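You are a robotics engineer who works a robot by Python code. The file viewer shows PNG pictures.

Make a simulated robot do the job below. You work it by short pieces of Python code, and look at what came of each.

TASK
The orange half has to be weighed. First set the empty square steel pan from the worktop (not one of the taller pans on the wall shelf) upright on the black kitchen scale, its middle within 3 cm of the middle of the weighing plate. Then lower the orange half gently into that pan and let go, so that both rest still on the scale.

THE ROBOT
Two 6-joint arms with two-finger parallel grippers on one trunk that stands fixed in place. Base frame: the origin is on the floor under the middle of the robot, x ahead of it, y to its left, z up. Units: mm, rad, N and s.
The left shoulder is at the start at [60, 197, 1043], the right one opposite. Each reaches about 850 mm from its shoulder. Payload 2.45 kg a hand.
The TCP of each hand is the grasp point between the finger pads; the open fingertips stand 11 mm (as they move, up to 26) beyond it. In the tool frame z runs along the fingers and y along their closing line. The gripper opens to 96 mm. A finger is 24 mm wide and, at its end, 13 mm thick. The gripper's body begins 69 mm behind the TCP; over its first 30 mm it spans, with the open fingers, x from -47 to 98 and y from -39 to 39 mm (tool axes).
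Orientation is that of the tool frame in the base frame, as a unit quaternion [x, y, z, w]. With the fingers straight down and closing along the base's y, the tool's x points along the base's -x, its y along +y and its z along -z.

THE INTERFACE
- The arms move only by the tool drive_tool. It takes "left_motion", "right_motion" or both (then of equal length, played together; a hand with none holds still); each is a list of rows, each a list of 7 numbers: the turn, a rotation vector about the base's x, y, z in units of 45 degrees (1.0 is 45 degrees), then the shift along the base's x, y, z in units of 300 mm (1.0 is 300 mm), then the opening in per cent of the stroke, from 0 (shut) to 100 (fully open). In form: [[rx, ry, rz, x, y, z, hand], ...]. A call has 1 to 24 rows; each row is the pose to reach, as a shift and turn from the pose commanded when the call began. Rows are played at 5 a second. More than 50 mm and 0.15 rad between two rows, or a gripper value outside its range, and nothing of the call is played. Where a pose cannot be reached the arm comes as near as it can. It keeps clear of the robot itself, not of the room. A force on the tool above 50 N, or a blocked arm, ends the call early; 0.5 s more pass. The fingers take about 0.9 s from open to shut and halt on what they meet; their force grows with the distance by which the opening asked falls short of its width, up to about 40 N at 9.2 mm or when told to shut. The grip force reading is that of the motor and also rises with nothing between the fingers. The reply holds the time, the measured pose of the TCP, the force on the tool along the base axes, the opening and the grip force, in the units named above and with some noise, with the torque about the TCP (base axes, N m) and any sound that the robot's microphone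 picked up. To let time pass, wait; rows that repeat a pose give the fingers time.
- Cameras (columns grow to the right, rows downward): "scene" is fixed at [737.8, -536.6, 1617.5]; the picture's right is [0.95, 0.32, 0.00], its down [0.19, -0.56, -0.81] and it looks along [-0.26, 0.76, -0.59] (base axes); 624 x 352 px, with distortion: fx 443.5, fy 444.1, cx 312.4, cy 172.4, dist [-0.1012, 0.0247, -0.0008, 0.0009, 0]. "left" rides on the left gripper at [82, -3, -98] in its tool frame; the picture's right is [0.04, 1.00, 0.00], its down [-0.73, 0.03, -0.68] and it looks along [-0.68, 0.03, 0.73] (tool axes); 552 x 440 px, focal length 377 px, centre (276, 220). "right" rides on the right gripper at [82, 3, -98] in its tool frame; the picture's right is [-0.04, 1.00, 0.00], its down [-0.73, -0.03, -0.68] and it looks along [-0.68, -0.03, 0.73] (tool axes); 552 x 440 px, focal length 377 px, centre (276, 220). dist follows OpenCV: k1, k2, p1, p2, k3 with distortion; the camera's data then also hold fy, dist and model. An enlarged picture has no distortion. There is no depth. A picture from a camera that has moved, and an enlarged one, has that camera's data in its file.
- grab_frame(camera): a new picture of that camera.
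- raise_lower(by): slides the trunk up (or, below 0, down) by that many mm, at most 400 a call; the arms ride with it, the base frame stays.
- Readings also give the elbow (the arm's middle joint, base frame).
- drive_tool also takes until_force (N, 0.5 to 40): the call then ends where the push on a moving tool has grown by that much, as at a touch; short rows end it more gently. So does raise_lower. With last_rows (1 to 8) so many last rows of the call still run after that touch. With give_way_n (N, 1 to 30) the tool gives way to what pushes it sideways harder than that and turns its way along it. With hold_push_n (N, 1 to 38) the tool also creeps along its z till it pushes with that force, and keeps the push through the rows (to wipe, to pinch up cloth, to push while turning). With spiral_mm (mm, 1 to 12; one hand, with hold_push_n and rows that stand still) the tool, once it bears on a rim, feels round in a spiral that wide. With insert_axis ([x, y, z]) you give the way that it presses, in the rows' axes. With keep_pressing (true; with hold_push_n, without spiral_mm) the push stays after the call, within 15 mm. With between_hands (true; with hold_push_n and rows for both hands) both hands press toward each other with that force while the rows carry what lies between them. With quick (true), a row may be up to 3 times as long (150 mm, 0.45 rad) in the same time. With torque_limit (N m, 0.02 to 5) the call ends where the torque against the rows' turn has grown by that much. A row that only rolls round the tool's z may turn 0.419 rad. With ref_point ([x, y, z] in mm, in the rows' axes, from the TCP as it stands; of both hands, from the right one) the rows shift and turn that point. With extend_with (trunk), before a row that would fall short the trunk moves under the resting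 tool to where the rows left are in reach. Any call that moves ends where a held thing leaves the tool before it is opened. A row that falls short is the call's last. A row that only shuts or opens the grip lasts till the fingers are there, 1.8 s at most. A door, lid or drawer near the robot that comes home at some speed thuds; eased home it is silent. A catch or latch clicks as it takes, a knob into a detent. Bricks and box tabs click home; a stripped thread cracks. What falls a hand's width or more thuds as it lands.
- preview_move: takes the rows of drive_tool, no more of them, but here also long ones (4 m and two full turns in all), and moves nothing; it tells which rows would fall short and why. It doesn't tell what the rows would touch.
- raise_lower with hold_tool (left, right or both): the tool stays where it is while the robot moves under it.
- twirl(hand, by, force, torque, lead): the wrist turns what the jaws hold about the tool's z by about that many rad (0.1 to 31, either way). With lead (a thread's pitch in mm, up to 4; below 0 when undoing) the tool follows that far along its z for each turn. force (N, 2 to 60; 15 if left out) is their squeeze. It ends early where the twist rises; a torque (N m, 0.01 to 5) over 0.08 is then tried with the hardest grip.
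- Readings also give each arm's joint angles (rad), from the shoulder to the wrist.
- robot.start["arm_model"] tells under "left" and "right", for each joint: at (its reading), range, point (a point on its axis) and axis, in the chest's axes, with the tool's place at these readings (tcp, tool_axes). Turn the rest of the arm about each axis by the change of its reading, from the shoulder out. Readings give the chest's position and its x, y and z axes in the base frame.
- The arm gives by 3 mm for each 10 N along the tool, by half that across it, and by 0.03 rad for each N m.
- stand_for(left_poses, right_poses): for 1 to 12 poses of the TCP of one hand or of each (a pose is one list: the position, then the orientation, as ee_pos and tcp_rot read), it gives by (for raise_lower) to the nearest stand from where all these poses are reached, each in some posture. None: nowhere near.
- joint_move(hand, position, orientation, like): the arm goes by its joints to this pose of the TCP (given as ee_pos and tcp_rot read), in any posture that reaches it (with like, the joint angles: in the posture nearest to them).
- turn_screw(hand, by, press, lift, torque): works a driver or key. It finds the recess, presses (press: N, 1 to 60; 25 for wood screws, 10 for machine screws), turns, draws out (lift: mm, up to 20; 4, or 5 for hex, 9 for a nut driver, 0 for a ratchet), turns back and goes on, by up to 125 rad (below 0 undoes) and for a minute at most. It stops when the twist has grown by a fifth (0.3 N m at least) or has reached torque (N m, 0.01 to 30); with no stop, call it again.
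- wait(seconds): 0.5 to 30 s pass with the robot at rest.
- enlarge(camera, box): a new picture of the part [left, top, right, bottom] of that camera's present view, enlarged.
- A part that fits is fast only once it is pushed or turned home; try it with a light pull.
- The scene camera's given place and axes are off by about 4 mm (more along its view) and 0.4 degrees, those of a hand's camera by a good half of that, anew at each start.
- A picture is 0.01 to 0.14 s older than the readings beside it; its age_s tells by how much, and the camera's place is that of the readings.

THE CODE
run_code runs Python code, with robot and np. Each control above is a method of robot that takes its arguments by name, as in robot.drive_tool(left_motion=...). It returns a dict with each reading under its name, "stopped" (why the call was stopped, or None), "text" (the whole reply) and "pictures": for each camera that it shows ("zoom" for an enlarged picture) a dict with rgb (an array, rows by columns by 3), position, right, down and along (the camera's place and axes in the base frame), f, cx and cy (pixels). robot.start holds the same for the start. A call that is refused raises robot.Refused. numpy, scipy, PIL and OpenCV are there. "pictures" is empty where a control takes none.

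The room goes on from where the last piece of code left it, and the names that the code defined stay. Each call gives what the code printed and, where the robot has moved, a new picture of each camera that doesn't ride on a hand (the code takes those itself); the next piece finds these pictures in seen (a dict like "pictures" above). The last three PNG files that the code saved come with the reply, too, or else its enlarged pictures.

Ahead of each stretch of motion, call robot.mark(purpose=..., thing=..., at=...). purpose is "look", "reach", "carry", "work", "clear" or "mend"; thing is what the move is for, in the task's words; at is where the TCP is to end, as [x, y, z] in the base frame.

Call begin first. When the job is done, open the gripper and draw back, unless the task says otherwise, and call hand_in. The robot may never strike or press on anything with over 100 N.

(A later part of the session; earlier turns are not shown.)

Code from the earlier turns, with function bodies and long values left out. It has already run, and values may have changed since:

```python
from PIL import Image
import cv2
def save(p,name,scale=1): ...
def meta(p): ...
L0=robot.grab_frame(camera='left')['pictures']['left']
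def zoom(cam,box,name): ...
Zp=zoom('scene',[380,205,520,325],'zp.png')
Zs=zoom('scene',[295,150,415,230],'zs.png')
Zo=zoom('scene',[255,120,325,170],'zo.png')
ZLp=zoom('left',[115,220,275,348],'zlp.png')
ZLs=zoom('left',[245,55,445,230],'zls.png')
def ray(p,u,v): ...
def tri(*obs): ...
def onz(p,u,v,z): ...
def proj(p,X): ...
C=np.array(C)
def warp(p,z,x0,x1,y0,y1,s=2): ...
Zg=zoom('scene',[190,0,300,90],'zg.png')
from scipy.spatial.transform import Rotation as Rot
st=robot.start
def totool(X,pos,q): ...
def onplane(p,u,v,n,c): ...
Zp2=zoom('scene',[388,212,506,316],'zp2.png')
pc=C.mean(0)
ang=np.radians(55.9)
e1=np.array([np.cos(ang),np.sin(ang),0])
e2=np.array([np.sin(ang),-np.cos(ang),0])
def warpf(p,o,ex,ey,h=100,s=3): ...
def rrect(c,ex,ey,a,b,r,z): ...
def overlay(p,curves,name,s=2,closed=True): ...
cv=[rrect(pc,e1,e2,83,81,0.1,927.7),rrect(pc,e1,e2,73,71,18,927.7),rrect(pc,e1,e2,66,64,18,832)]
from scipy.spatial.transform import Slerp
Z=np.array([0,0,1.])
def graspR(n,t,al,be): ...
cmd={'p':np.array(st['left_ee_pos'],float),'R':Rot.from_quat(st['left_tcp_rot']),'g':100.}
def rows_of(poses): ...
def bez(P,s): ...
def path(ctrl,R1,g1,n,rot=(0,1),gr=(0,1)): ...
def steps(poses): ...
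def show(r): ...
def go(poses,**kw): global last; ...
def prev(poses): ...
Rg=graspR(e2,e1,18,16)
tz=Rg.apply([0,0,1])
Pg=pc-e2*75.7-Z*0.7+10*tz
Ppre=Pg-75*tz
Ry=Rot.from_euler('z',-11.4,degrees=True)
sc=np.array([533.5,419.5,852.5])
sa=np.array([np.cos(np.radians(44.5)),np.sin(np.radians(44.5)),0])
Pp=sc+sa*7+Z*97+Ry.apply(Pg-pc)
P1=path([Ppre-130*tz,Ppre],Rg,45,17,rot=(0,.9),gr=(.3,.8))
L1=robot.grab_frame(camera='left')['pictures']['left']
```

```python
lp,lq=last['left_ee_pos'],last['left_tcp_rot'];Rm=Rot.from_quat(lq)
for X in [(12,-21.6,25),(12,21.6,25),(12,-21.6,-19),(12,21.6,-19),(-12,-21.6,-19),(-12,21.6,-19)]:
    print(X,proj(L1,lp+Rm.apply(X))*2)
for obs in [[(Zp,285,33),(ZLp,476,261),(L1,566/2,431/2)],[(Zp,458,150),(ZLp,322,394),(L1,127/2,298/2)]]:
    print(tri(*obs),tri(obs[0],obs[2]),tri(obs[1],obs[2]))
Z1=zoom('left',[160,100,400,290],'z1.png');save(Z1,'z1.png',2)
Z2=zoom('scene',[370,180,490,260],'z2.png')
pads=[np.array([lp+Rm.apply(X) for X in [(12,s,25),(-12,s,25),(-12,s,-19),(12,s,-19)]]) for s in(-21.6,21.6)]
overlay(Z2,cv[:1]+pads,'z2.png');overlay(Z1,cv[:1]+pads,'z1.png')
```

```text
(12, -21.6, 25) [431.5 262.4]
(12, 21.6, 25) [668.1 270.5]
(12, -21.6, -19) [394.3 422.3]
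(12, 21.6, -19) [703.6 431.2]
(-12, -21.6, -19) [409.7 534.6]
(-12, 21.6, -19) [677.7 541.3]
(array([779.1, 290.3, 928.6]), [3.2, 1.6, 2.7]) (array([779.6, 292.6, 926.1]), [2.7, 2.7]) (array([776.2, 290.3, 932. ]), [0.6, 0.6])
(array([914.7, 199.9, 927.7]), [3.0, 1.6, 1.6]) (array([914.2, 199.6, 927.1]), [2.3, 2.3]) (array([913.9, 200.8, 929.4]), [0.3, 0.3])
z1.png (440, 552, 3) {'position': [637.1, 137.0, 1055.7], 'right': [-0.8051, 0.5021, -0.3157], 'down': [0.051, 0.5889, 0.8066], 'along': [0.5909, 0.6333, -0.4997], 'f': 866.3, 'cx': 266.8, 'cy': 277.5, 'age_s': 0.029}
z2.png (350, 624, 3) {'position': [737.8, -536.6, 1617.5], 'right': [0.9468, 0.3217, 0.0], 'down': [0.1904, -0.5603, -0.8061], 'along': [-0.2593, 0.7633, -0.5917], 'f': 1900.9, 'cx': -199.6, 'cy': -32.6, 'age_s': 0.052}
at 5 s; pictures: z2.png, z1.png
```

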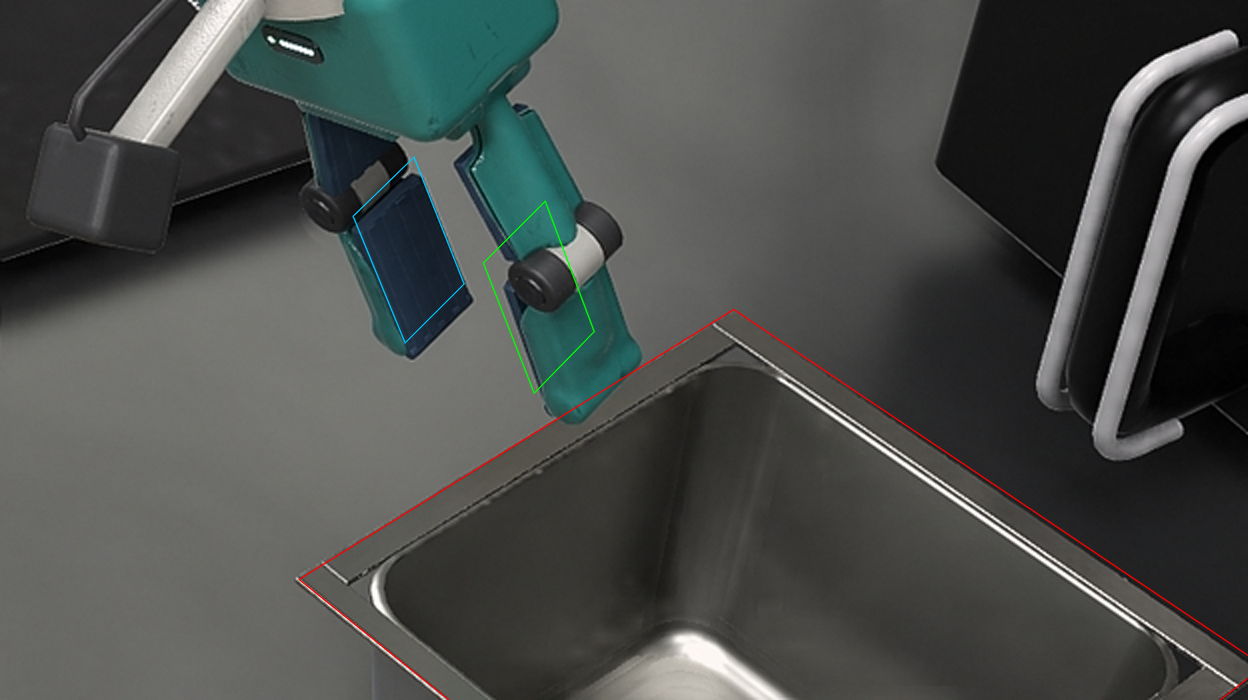

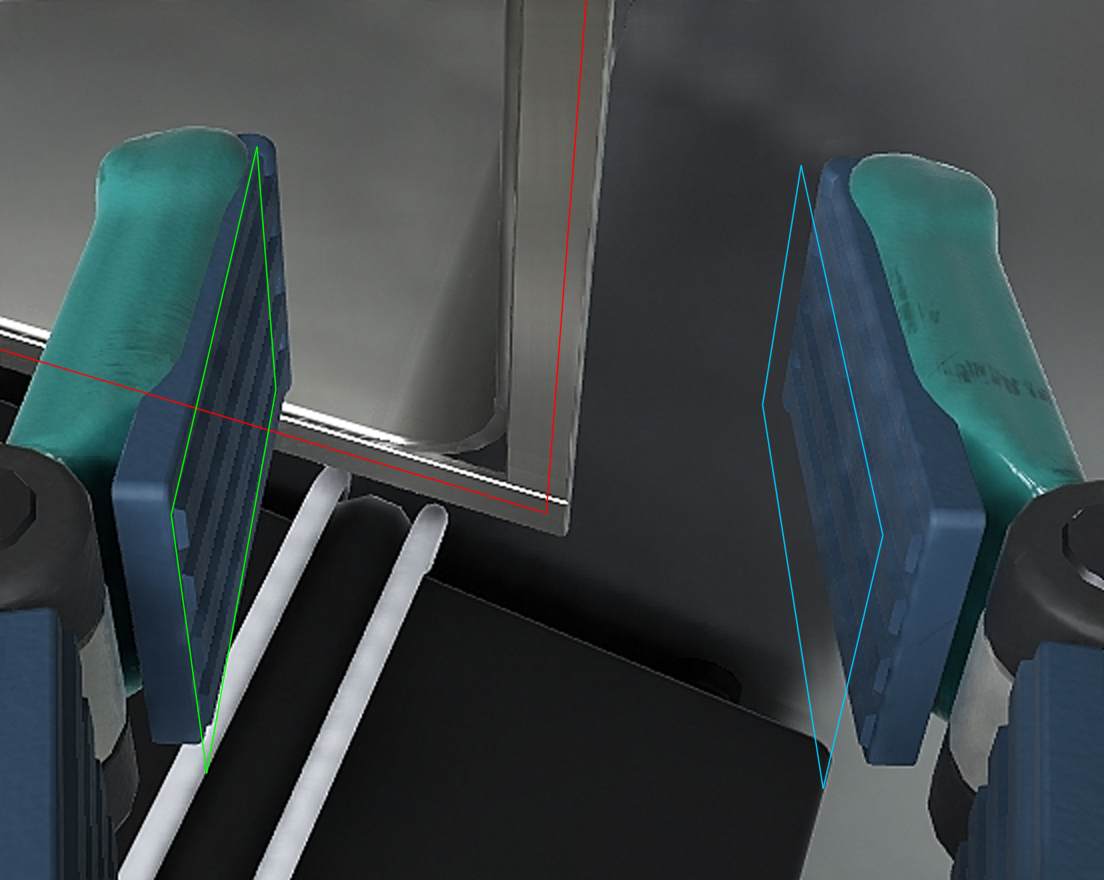

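```python
ty=Rg.apply([0,1,0]);Pg2=Pg-2.0*tz+0.8*ty
P2=path([Pg2],Rg,36,6,gr=(.6,1))+[(Pg2,Rg,0)]
go(P2)
L2=robot.grab_frame(camera='left')['pictures']['left'];save(L2,'l.png',2)
Z3=zoom('scene',[380,195,520,325],'z2.png');overlay(Z3,cv,'z2.png')
```

```text
{'stopped': None, 't': 7.1, 'left_ee_pos': [739.5, 218.4, 919.8], 'left_tcp_rot': [-0.477, 0.855, -0.07, 0.192], 'left_force': [-0.5, 0.8, -0.4], 'left_moment': [0.12, 0.24, 0.05], 'left_opening': 9.8, 'left_grasp_force': 40.1, 'left_joint angles': [-0.037, 1.058, 0.0, 0.824, -0.517, 0.902, 1.234], 'left_elbow': [372.5, 232.4, 1172.5], "left joints allow a turn about the tool's z of": [4.189, -1.745], 'chest position': [-0.5, 0.6, 1041.1]}
[]
z2.png (350, 624, 3) {'position': [737.8, -536.6, 1617.5], 'right': [0.9468, 0.3217, 0.0], 'down': [0.1904, -0.5603, -0.8061], 'along': [-0.2593, 0.7633, -0.5917], 'f': 1149.9, 'cx': -54.1, 'cy': -58.8, 'age_s': 0.102}
at 7 s; pictures: scene, l.png, z2.png
```

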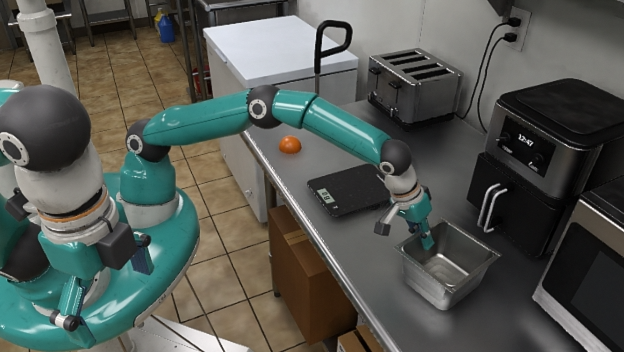

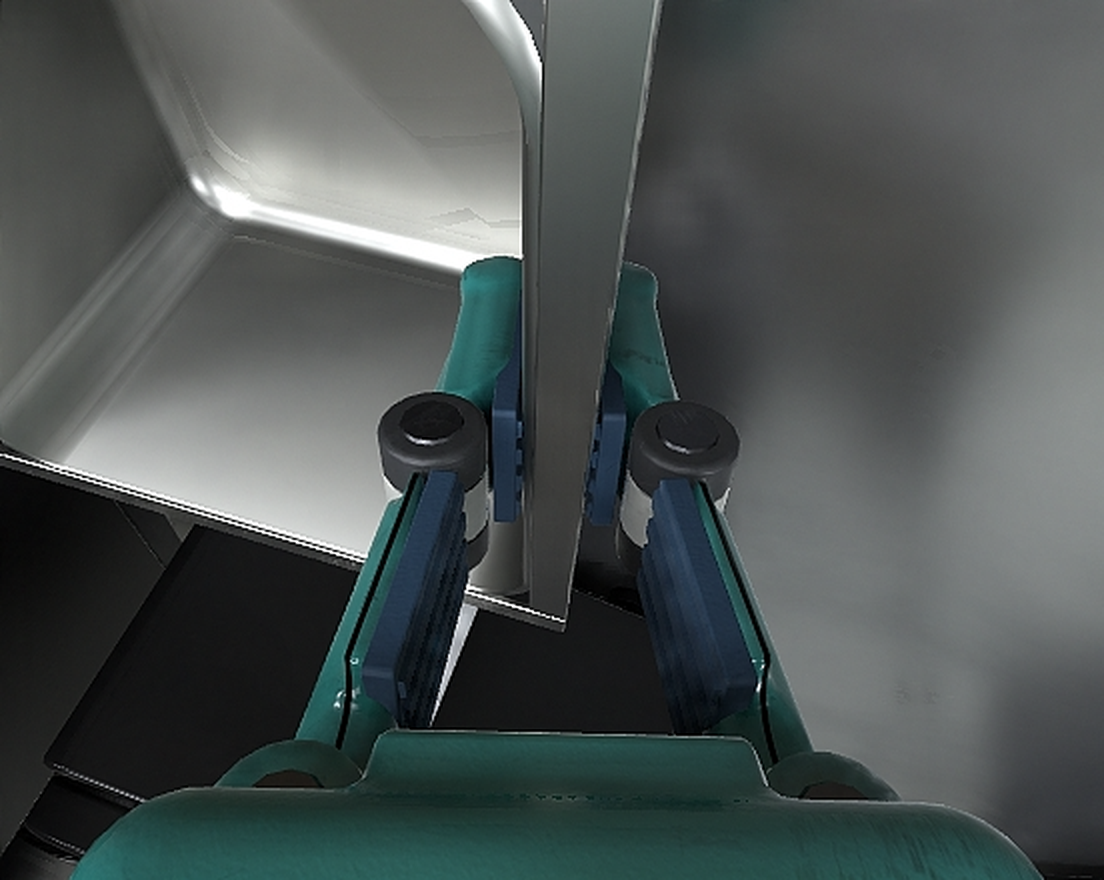

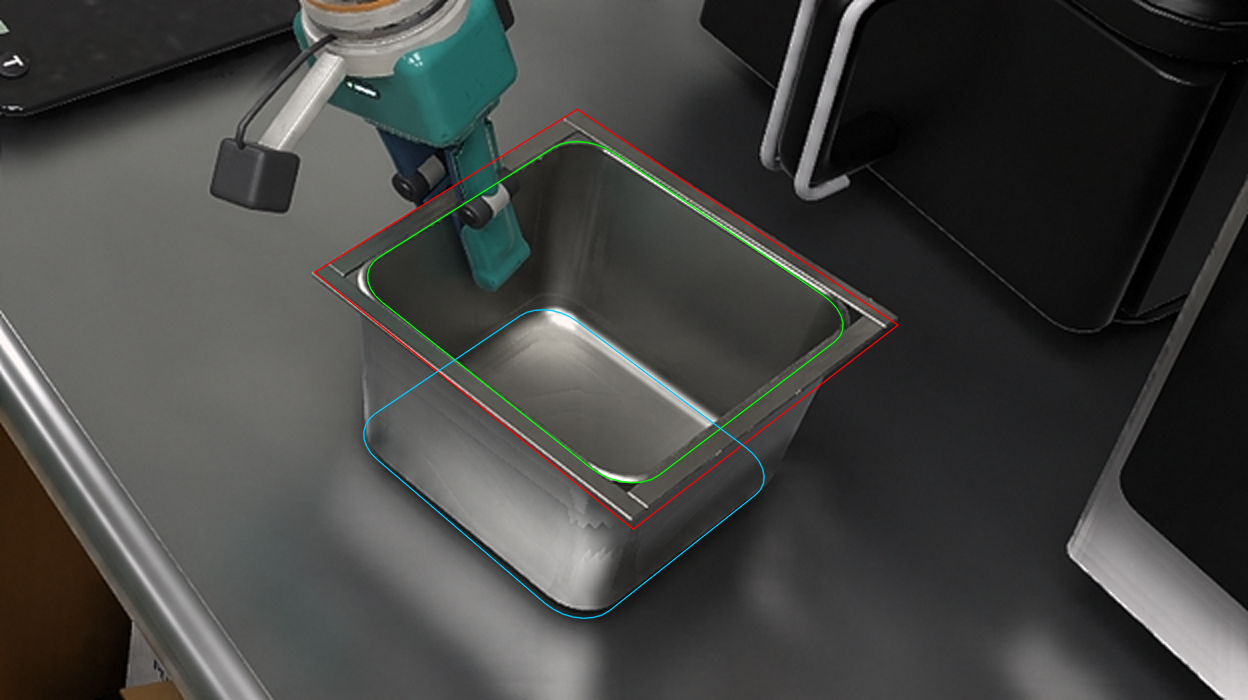

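```python
tgt=sc+sa*7
Pp=tgt+Ry.apply(Pg2-pc);Pp[2]=Pg2[2]+23
Rp=Ry*graspR(e2,e1,17.5,16)
Ph=Pp+Z*25
robot.mark(purpose='carry',thing='square steel pan',at=[float(x) for x in Pp])
P3=path([Pg2+Z*120,Ph+Z*70,Ph],Rp,0,18,rot=(.2,.9));print(Pp,steps(P3))
go(P3)
L3=robot.grab_frame(camera='left')['pictures']['left'];save(L3,'l.png',2)
Z4=zoom('scene',[280,105,430,235],'z2.png');save(Z4,'z2.png',2)
```

```text
[488.1 478.8 942.4] (np.float64(34.88339136621034), 0.023563949643242158)
{'stopped': None, 't': 11.1, 'left_ee_pos': [487.8, 479.0, 969.3], 'left_tcp_rot': [-0.391, 0.897, -0.086, 0.185], 'left_force': [-0.2, -0.1, -3.3], 'left_moment': [0.18, 0.18, -0.01], 'left_opening': 9.8, 'left_grasp_force': 39.5, 'left_joint angles': [0.579, 0.293, 0.0, 1.723, -0.068, 0.6, 0.216], 'left_elbow': [170.4, 371.2, 1310.9], "left joints allow a turn about the tool's z of": [3.142, -2.793], 'chest position': [-0.4, 0.8, 1041.1]}
[]
z2.png (350, 624, 3) {'position': [737.8, -536.6, 1617.5], 'right': [0.9468, 0.3217, 0.0], 'down': [0.1904, -0.5603, -0.8061], 'along': [-0.2593, 0.7633, -0.5917], 'f': 1185.4, 'cx': 196.8, 'cy': 181.4, 'age_s': 0.047}
at 11 s; pictures: scene, l.png, z2.png
```

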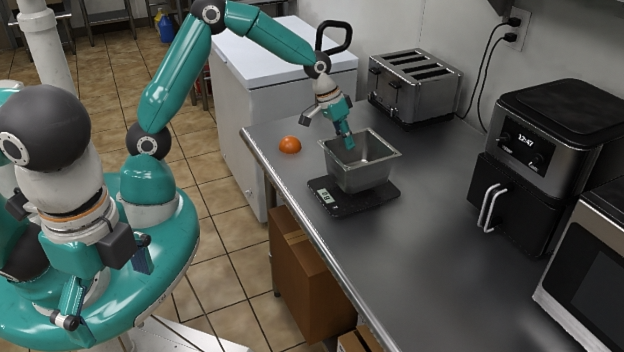

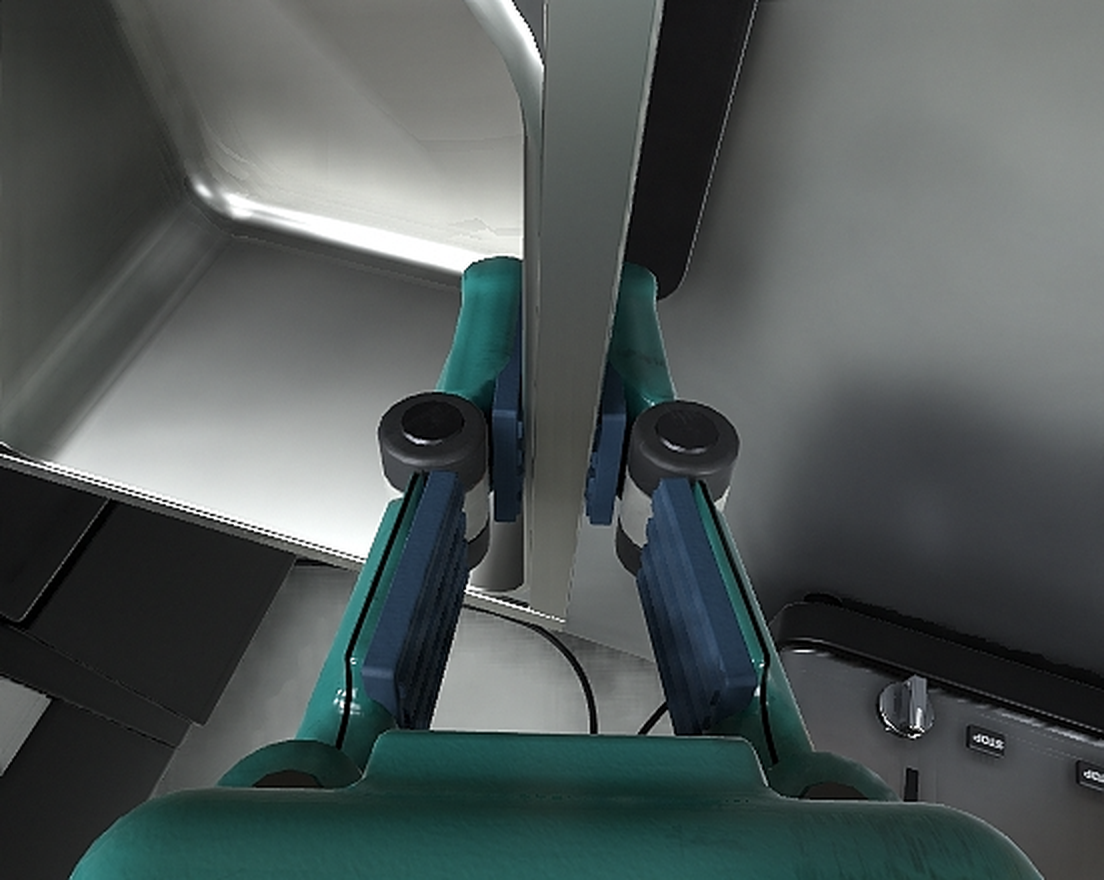

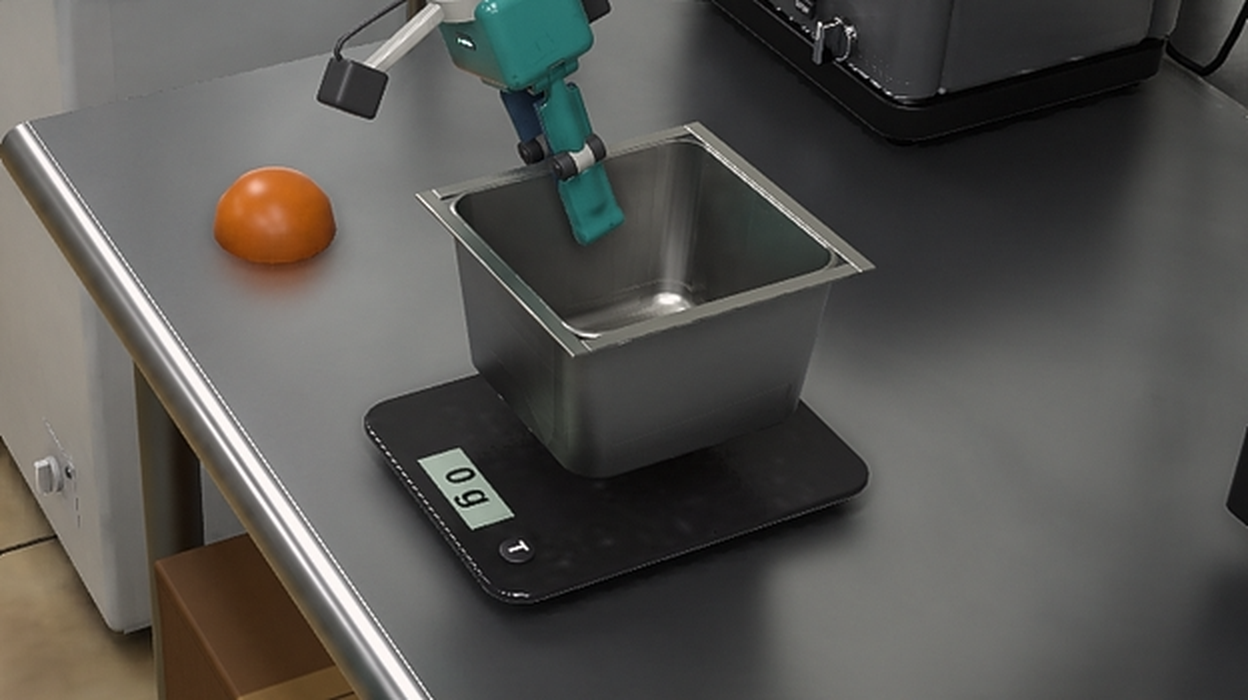

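```python
zz=927.7+last['left_ee_pos'][2]-919.8
Q=np.array([onz(Z4,u/2,v/2,zz) for u,v in [(416,195),(697,122),(876,267),(574,356)]]);print(Q,Q.mean(0),tgt,[np.linalg.norm(Q[i]-Q[(i+1)%4]) for i in range(4)])
# worktop height from the edge seam in two views
for z in (824,828,832,836):
    a=[onz(Z4,27/2,123/2,z),onz(Z4,431/2,699/2,z)];b=[onz(L0,691/2,1/2,z),onz(L0,290/2,372/2,z)]
    d=(a[1]-a[0]);d/=np.linalg.norm(d);print(z,[round(float(np.cross(d,x-a[0])[2]),1) for x in b])
```

```text
[[421.8 428.7 977.2]
 [540.  545.2 977.2]
 [652.7 438.4 977.2]
 [533.8 321.  977.2]] [537.1 433.3 977.2] [538.5 424.4 852.5] [np.float64(165.99247577028083), np.float64(155.23423246136966), np.float64(167.10503722537672), np.float64(155.33925945818208)]
824 [-2.0, -0.2]
828 [-1.2, 0.5]
832 [-0.5, 1.3]
836 [0.3, 2.0]
at 11 s; pictures: none, as the robot has not moved
```

```python
Rp2=Ry*graspR(e2,e1,16,16);p0=cmd['p'].copy();sl=Slerp([0,1],Rot.concatenate([cmd['R'],Rp2]))
dz=[4,9,14,18,20.5,22.5,24,25.5,27,28.5,30,31.5,33,34.5]
P4=[(p0+np.array([2,-4,0])*min(1,d/18)-Z*d,sl(min(1,d/18)),0) for d in dz]
go(P4,until_force=2.8)
Z5=zoom('scene',[290,125,420,230],'z2.png');save(Z5,'z2.png',2)
```

```text
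{'stopped': "stopped in row 14 (left hand): the force on the tool changed by as much as was asked; the commanded pose now lies on the row's line, as far along as the tool got", 't': 14.4, 'left_ee_pos': [489.4, 474.5, 938.2], 'left_tcp_rot': [-0.39, 0.9, -0.076, 0.18], 'left_force': [0.7, 0.2, -1.7], 'left_moment': [0.12, 0.18, 0.01], 'left_opening': 9.8, 'left_grasp_force': 39.6, 'left_joint angles': [0.581, 0.344, 0.0, 1.752, -0.108, 0.529, 0.244], 'left_elbow': [182.0, 374.8, 1301.2], "left joints allow a turn about the tool's z of": [3.142, -2.793], 'chest position': [-0.6, 0.8, 1041.1]}
["stopped in row 14 (left hand): the force on the tool changed by as much as was asked; the commanded pose now lies on the row's line, as far along as the tool got"]
z2.png (350, 624, 3) {'position': [737.8, -536.6, 1617.5], 'right': [0.9468, 0.3217, 0.0], 'down': [0.1904, -0.5603, -0.8061], 'along': [-0.2593, 0.7633, -0.5917], 'f': 1471.3, 'cx': 169.3, 'cy': 157.9, 'age_s': 0.049}
at 14 s; pictures: scene, z2.png
```

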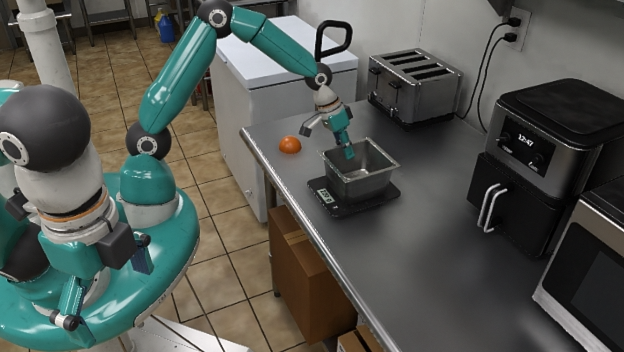

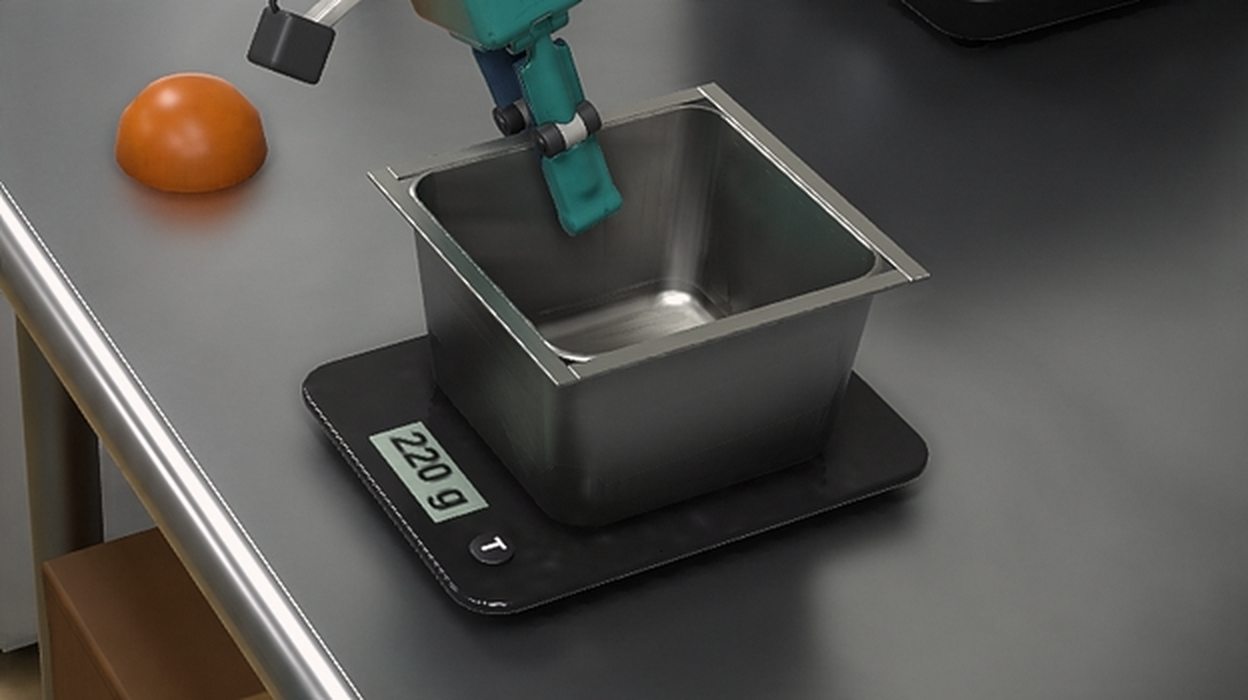

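```python
from scipy.optimize import least_squares
def omask(p):
    h=cv2.cvtColor(np.asarray(p['rgb']).astype(np.uint8),cv2.COLOR_RGB2HSV);return h
zt=833
l,r_,b=onz(Zo,234,196,zt),onz(Zo,395,193,zt),onz(Zo,315,237,zt)
oc=(l+r_)/2;print(l,r_,b,oc,np.linalg.norm(l-r_),np.linalg.norm(b-oc))
o,d=ray(Zo,315,111);print('top dist',np.linalg.norm(np.cross(oc-o,d)))
for uv in [(372,157),(318,95),(440,105)]:
    for y in (-18,12): print(uv,totool(onplane(Zg,uv[0]/2,uv[1]/2,[0,1,0],310.6+y),st['left_ee_pos'],st['left_tcp_rot']))
print('tip',totool(onplane(Zg,742/2,465/2,[0,1,0],310.6+48),st['left_ee_pos'],st['left_tcp_rot']))
Rd=Rot.from_quat([0,1,0,0])
print(robot.stand_for(left_poses=[[oc[0],oc[1],930,0,1,0,0],[oc[0],oc[1],855,0,1,0,0],[538,426,1000,0,1,0,0],[538,426,875,0,1,0,0]])['text'])
tz=cmd['R'].apply([0,0,1])
prev([(cmd['p']-tz*60,cmd['R'],40),(np.array([oc[0],oc[1],930]),Rd,100),(np.array([oc[0],oc[1],855]),Rd,100),(np.array([538,426,1000]),Rd,70),(np.array([538,426,875]),Rd,70)])
```

```text
[248.1 566.7 833. ] [317.8 593.1 833. ] [295.8 547.  833. ] [283.  579.9 833. ] 74.42889567620762 35.278260133963585
top dist 38.503237777974775
(372, 157) [ 82.5 -18.  -97.1]
(372, 157) [100.9  12.  -86.6]
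(318, 95) [  97.1  -18.  -112.8]
(318, 95) [ 116.1   12.  -102.9]
(440, 105) [  58.7  -18.  -113.6]
(440, 105) [  76.3   12.  -103.7]
tip [ 6.6 48.   8.8]
by: 0.0
every row is in reach
at 14 s; pictures: scene
```

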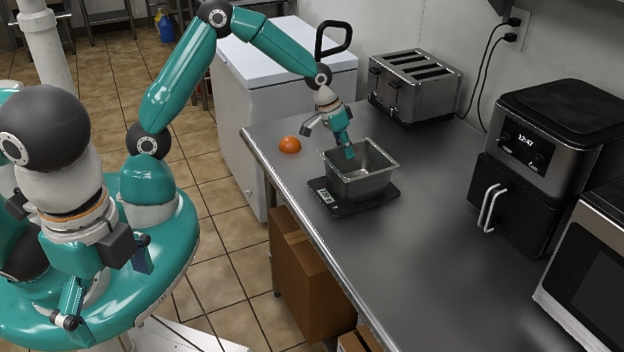

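```python
Ro=Rot.from_euler('z',22,degrees=True)*Rd;Po=np.array([281.5,581,915.])
keep=dict(cmd);cmd['g']=42
pa=cmd['p']-tz*45
P5=path([cmd['p']-tz*70,cmd['p']-tz*150,Po+Z*150,Po],Ro,100,18,rot=(.3,.95),gr=(.45,.8));print(steps(P5))
# clearance of the fingertips from the rim they leave
n2=Ry.apply(e2);rim=cmd['p']-tz*10;mind=1e9
for p,R,g in P5:
    w=g*.48
    pts=np.array([p+R.apply([x,s*(w+t),z]) for x in(-12,12) for s in(-1,1) for t in(0,13) for z in np.linspace(-19,26,10)])
    a=(pts-rim)@n2;h=pts[:,2]-rim[2];mind=min(mind,np.min(np.hypot(np.maximum(abs(a)-5.5,0),h)))
print('clear',mind);cmd.update(keep)
if mind>9:
    robot.mark(purpose='clear',thing='square steel pan',at=[float(x) for x in cmd['p']])
    go([(cmd['p'],cmd['R'],42)])
    robot.mark(purpose='reach',thing='orange half',at=[281.5,581,857])
    go(P5)
    L4=robot.grab_frame(camera='left')['pictures']['left']
    circ=lambda c,r:np.array([c+r*np.array([np.cos(t),np.sin(t),0]) for t in np.linspace(0,2*np.pi,40)])
    overlay(L4,[circ(oc,37)],'l.png')
    Z6=zoom('scene',[255,100,420,230],'z2.png');save(Z6,'z2.png',2)
```

```text
(np.float64(29.537649756072703), 0.07448374471138423)
clear 14.096362493948098
{'stopped': None, 't': 15.5, 'left_ee_pos': [489.9, 474.5, 937.8], 'left_tcp_rot': [-0.39, 0.9, -0.076, 0.18], 'left_force': [-0.1, -0.7, -0.5], 'left_mean force': [0.33, -0.25, 0.07], 'left_moment': [0.01, 0.0, 0.01], 'left_opening': 40.4, 'left_grasp_force': 0.1, 'left_joint angles': [0.581, 0.346, 0.0, 1.751, -0.11, 0.529, 0.246], 'left_elbow': [182.8, 375.8, 1301.9], "left joints allow a turn about the tool's z of": [3.142, -2.793], 'chest position': [-0.8, 0.6, 1041.1]}
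[]
{'stopped': None, 't': 19.7, 'left_ee_pos': [281.3, 580.1, 915.1], 'left_tcp_rot': [-0.19, 0.982, 0.001, 0.001], 'left_force': [-0.2, -0.1, -0.1], 'left_moment': [0.0, -0.02, -0.01], 'left_opening': 96.1, 'left_grasp_force': 0.0, 'left_joint angles': [0.977, 0.267, 0.0, 1.754, -0.26, 0.841, -0.449], 'left_elbow': [128.6, 399.4, 1302.9], "left joints allow a turn about the tool's z of": [2.443, -3.316], 'chest position': [-0.9, 0.7, 1041.1]}
[]
z2.png (350, 624, 3) {'position': [737.8, -536.6, 1617.5], 'right': [0.9468, 0.3217, 0.0], 'down': [0.1904, -0.5603, -0.8061], 'along': [-0.2593, 0.7633, -0.5917], 'f': 1187.9, 'cx': 244.0, 'cy': 194.9, 'age_s': 0.07}
at 20 s; pictures: scene, l.png, z2.png
```

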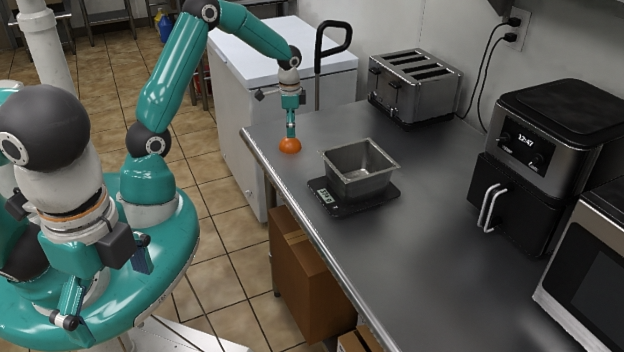

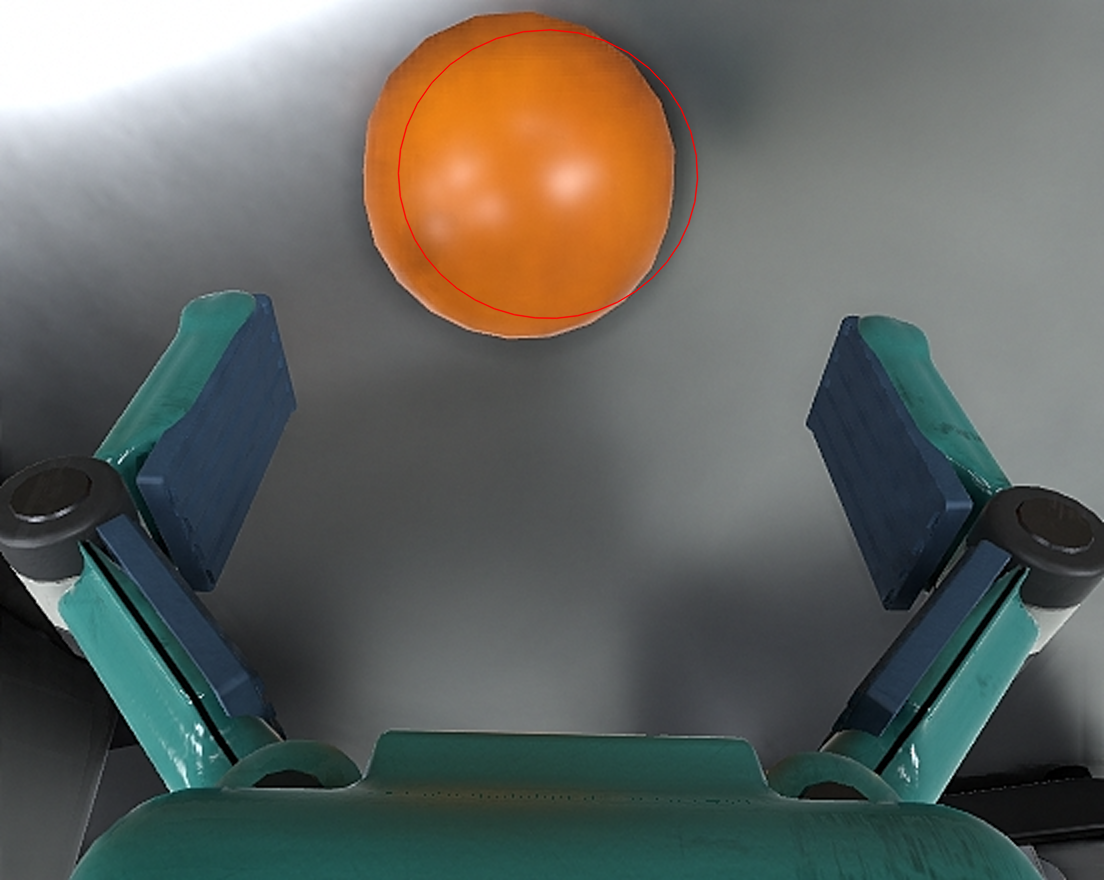

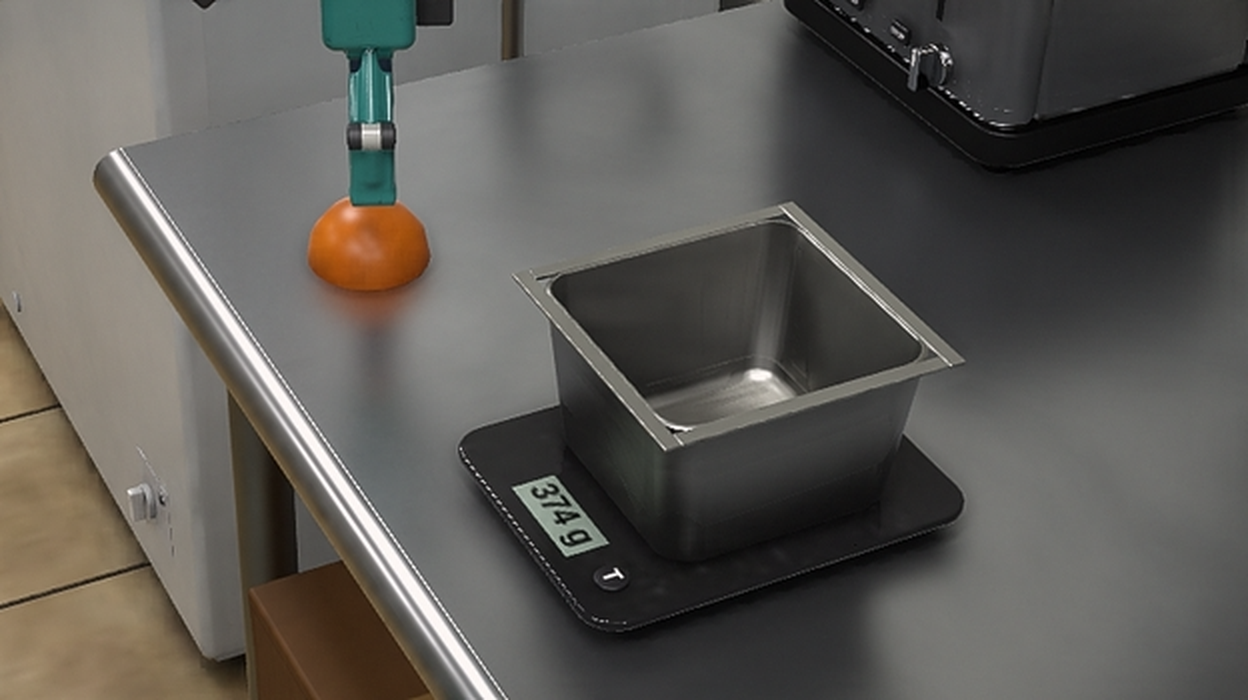

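```python
lp,lq=np.array(last['left_ee_pos']),last['left_tcp_rot'];Rm=Rot.from_quat(lq)
Z7=zoom('scene',[250,100,340,160],'z2.png')
tips=[np.array([lp+Rm.apply(X) for X in [(12,s*48,11),(-12,s*48,11),(-12,s*61,11),(12,s*61,11)]]) for s in(-1,1)]
kn=[np.array([lp+Rm.apply(X) for X in [(16,s*59,-38.4),(-16,s*59,-38.4)]]) for s in(-1,1)]
overlay(Z7,tips+kn,'z2.png')
Z8=zoom('left',[160,0,370,180],'z1.png');save(Z8,'z1.png',2)
```

```text
z2.png (350, 624, 3) {'position': [737.8, -536.6, 1617.5], 'right': [0.9468, 0.3217, 0.0], 'down': [0.1904, -0.5603, -0.8061], 'along': [-0.2593, 0.7633, -0.5917], 'f': 2578.9, 'cx': 413.8, 'cy': 422.3, 'age_s': 0.07}
z1.png (440, 552, 3) {'position': [207.2, 546.8, 1012.8], 'right': [-0.4101, 0.9121, 0.0012], 'down': [0.6691, 0.2998, 0.6801], 'along': [0.6198, 0.2797, -0.7332], 'f': 920.7, 'cx': 302.9, 'cy': 537.8, 'age_s': 0.047}
at 20 s; pictures: z2.png, z1.png
```

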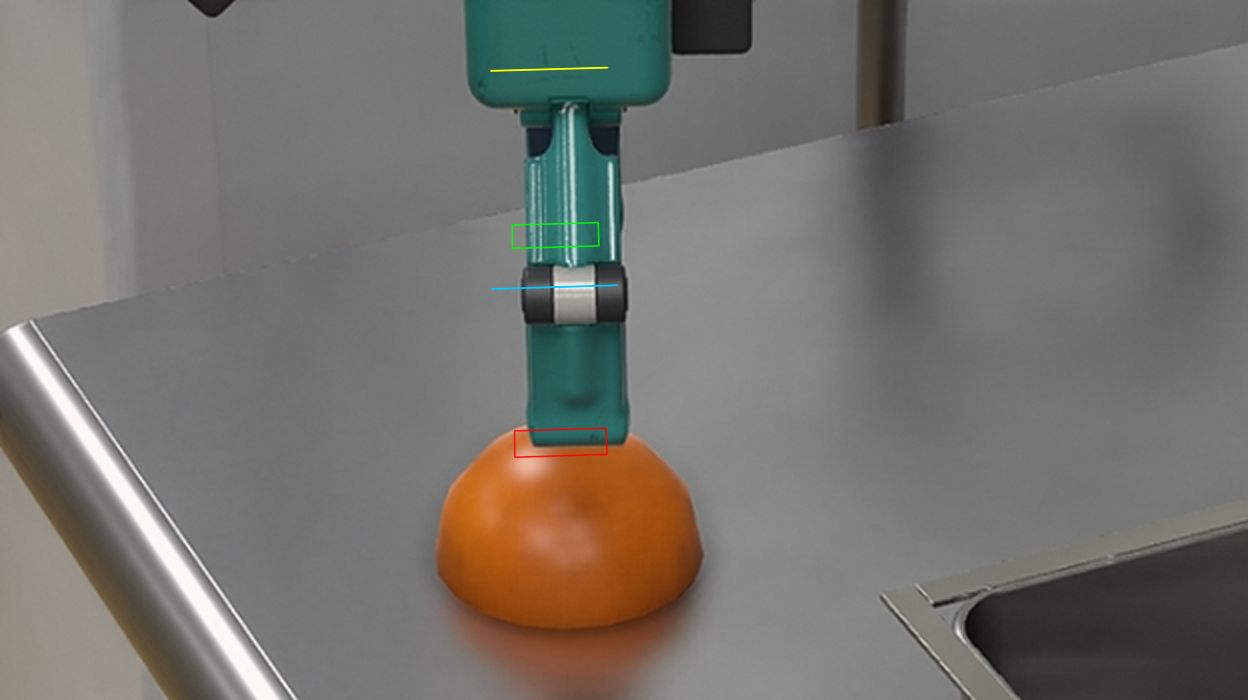

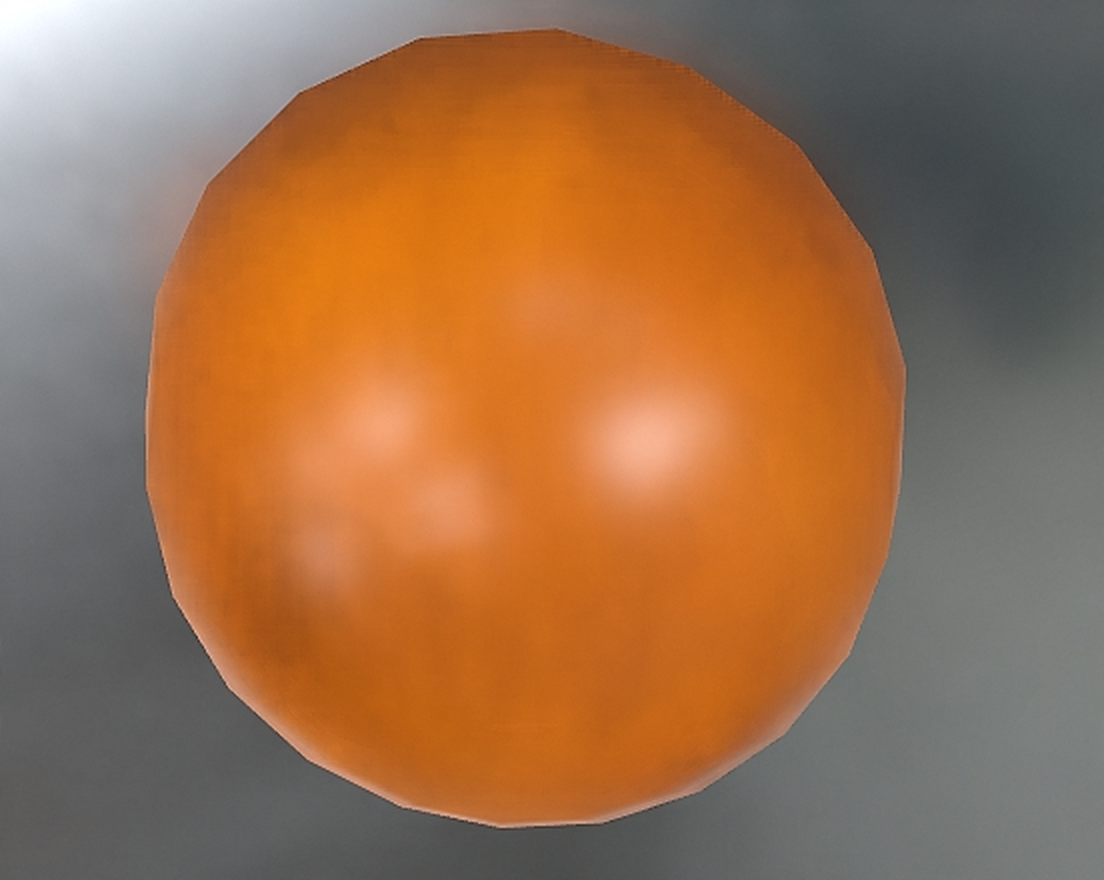

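```python
def adj(p,d):
    M=np.stack([p['right'],p['down'],p['along']],1);M2=M@Rot.from_rotvec(np.radians(d[3:])).as_matrix()
    q=dict(p);q.update(position=np.array(p['position'])+M@d[:3],right=M2[:,0],down=M2[:,1],along=M2[:,2]);return q
T0=(np.array(st['left_ee_pos']),Rot.from_quat(st['left_tcp_rot']));T1=(np.array([712.6,213.7,987.6]),Rot.from_quat([-0.477,0.854,-0.07,0.195]));T4=(lp,Rm)
pts=[[(Zp,'s',144,119),(ZLp,'h',180,132)],[(Zp,'s',285,33),(ZLp,'h',476,261),(L1,'h',283,215.5)],[(Zp,'s',458,150),(ZLp,'h',322,394),(L1,'h',63.5,149)],[(Zp,'s',315,258),(ZLp,'h',47,295)]]
pts+=[[(Zs,'s',*a),(ZLs,'h',*b)] for a,b in [((145,177),(211,102)),((179,167),(239,134)),((223,222),(152,202)),((189,233),(124,172))]]
ob_h=[(157,298),(208,185),(300,93),(421,39),(556,28),(688,67),(797,144),(873,250),(906,370)]
ob_s=[(437,556),(441,580),(470,607),(512,624),(565,629),(615,625),(660,609),(692,584),(704,554)]
def res(x,out=False):
    D={'s':x[:6],'h':x[6:12]};k=x[12:16];o=x[16:20];r=list(x[:12]/np.array([4,4,7,.4,.4,.4,2.3,2.3,3,.25,.25,.25]))
    def e(p,c,u,v,X,s):
        oo,d=ray(adj(p,D[c]),u,v);r.extend(np.cross(X-oo,d)/s)
    Xs=[]
    for ob in pts:
        X,_=tri(*[(adj(p,D[c]),u,v) for p,c,u,v in ob]);Xs.append(X)
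        for p,c,u,v in ob:e(p,c,u,v,X,.8)
    Xs=np.array(Xs);r.extend((Xs[:4,2]-Xs[:4,2].mean())/.5);r.extend((Xs[4:,2]-Xs[4:,2].mean())/.5)
    for p,c,T,X,u,v in [(Zg,'s',T0,(-13.5,-k[0],k[1]),645,453),(Zg,'s',T0,(-13.5,k[0],k[1]),823,308),(Z7,'s',T4,(0,-k[0],k[1]),574.5,294),(Z2,'s',T1,(13.5,k[2],k[3]),316,209),(Z2,'s',T1,(13.5,-k[2],k[3]),527,288),(L0,'h',T0,(13.5,-k[0],k[1]),52,495),(L0,'h',T0,(13.5,k[0],k[1]),1057,522),(L1,'h',T1,(13.5,-k[2],k[3]),303,416),(L1,'h',T1,(13.5,k[2],k[3]),813,432)]:
        e(p,c,u/2,v/2,T[0]+T[1].apply(X),.8 if c=='s' else .4)
    r.append((k[0]-k[2]-26.4)/.3)
    for p,c,ob in [(Z8,'h',ob_h),(Z7,'s',ob_s)]:
        for u,v in ob:r.append((np.linalg.norm(onz(adj(p,D[c]),u/2,v/2,o[2])-o[:3])-o[3])/1.)
    if out:return Xs
    return np.array(r)
sol=least_squares(res,np.r_[np.zeros(12),60,-37,33,-23,283,575,836,37]);x=sol.x
sd=np.sqrt(np.diag(np.linalg.inv(sol.jac.T@sol.jac)))
with np.printoptions(precision=2):print(x,sd,sol.cost,res(x,True),sep='\n')
Ds,Dh=x[:6],x[6:12]
```

```text
[  1.92  -1.6    4.18   0.02  -0.24  -0.51  -1.23   1.63  -0.94   0.09
  -0.09  -0.08  60.9  -38.32  34.64 -22.51 281.8  570.55 841.    36.85]
[1.89 2.38 1.74 0.11 0.09 0.1  0.33 1.41 1.53 0.08 0.11 0.11 0.5  1.94
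 0.44 2.   0.64 0.61 2.46 0.45]
8.190159216321252
[[684.64 152.07 932.83]
 [775.67 288.03 933.69]
 [909.47 198.89 933.29]
 [817.6   62.16 933.39]
 [440.13 370.57 857.54]
 [457.15 387.54 857.47]
 [499.4  344.35 858.1 ]
 [482.47 327.93 857.31]]
at 20 s; pictures: none, as the robot has not moved
```

```python
Pog=np.array([281.8,570.8,861.5])
robot.mark(purpose='reach',thing='orange half',at=[float(v) for v in Pog])
P6=path([Pog+Z*25,Pog],Ro,92,6,gr=(.6,1))+[(Pog,Ro,71.5)]
go(P6)
L5=robot.grab_frame(camera='left')['pictures']['left'];save(L5,'l.png',2)
Z9=zoom('scene',[250,110,340,170],'z2.png');save(Z9,'z2.png',2)
```

```text
{'stopped': None, 't': 22.5, 'left_ee_pos': [280.9, 570.7, 862.3], 'left_tcp_rot': [-0.19, 0.982, 0.0, -0.001], 'left_force': [-1.4, -1.3, 2.7], 'left_moment': [-0.01, 0.04, 0.01], 'left_opening': 70.1, 'left_grasp_force': 3.9, 'left_joint angles': [0.988, 0.353, 0.0, 1.829, -0.304, 0.689, -0.396], 'left_elbow': [140.7, 417.8, 1285.3], "left joints allow a turn about the tool's z of": [2.618, -3.316], 'chest position': [-1.0, 0.5, 1041.1]}
[]
z2.png (350, 624, 3) {'position': [737.8, -536.6, 1617.5], 'right': [0.9468, 0.3217, 0.0], 'down': [0.1904, -0.5603, -0.8061], 'along': [-0.2593, 0.7633, -0.5917], 'f': 2582.7, 'cx': 413.9, 'cy': 364.0, 'age_s': 0.078}
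at 23 s; pictures: scene, l.png, z2.png
```

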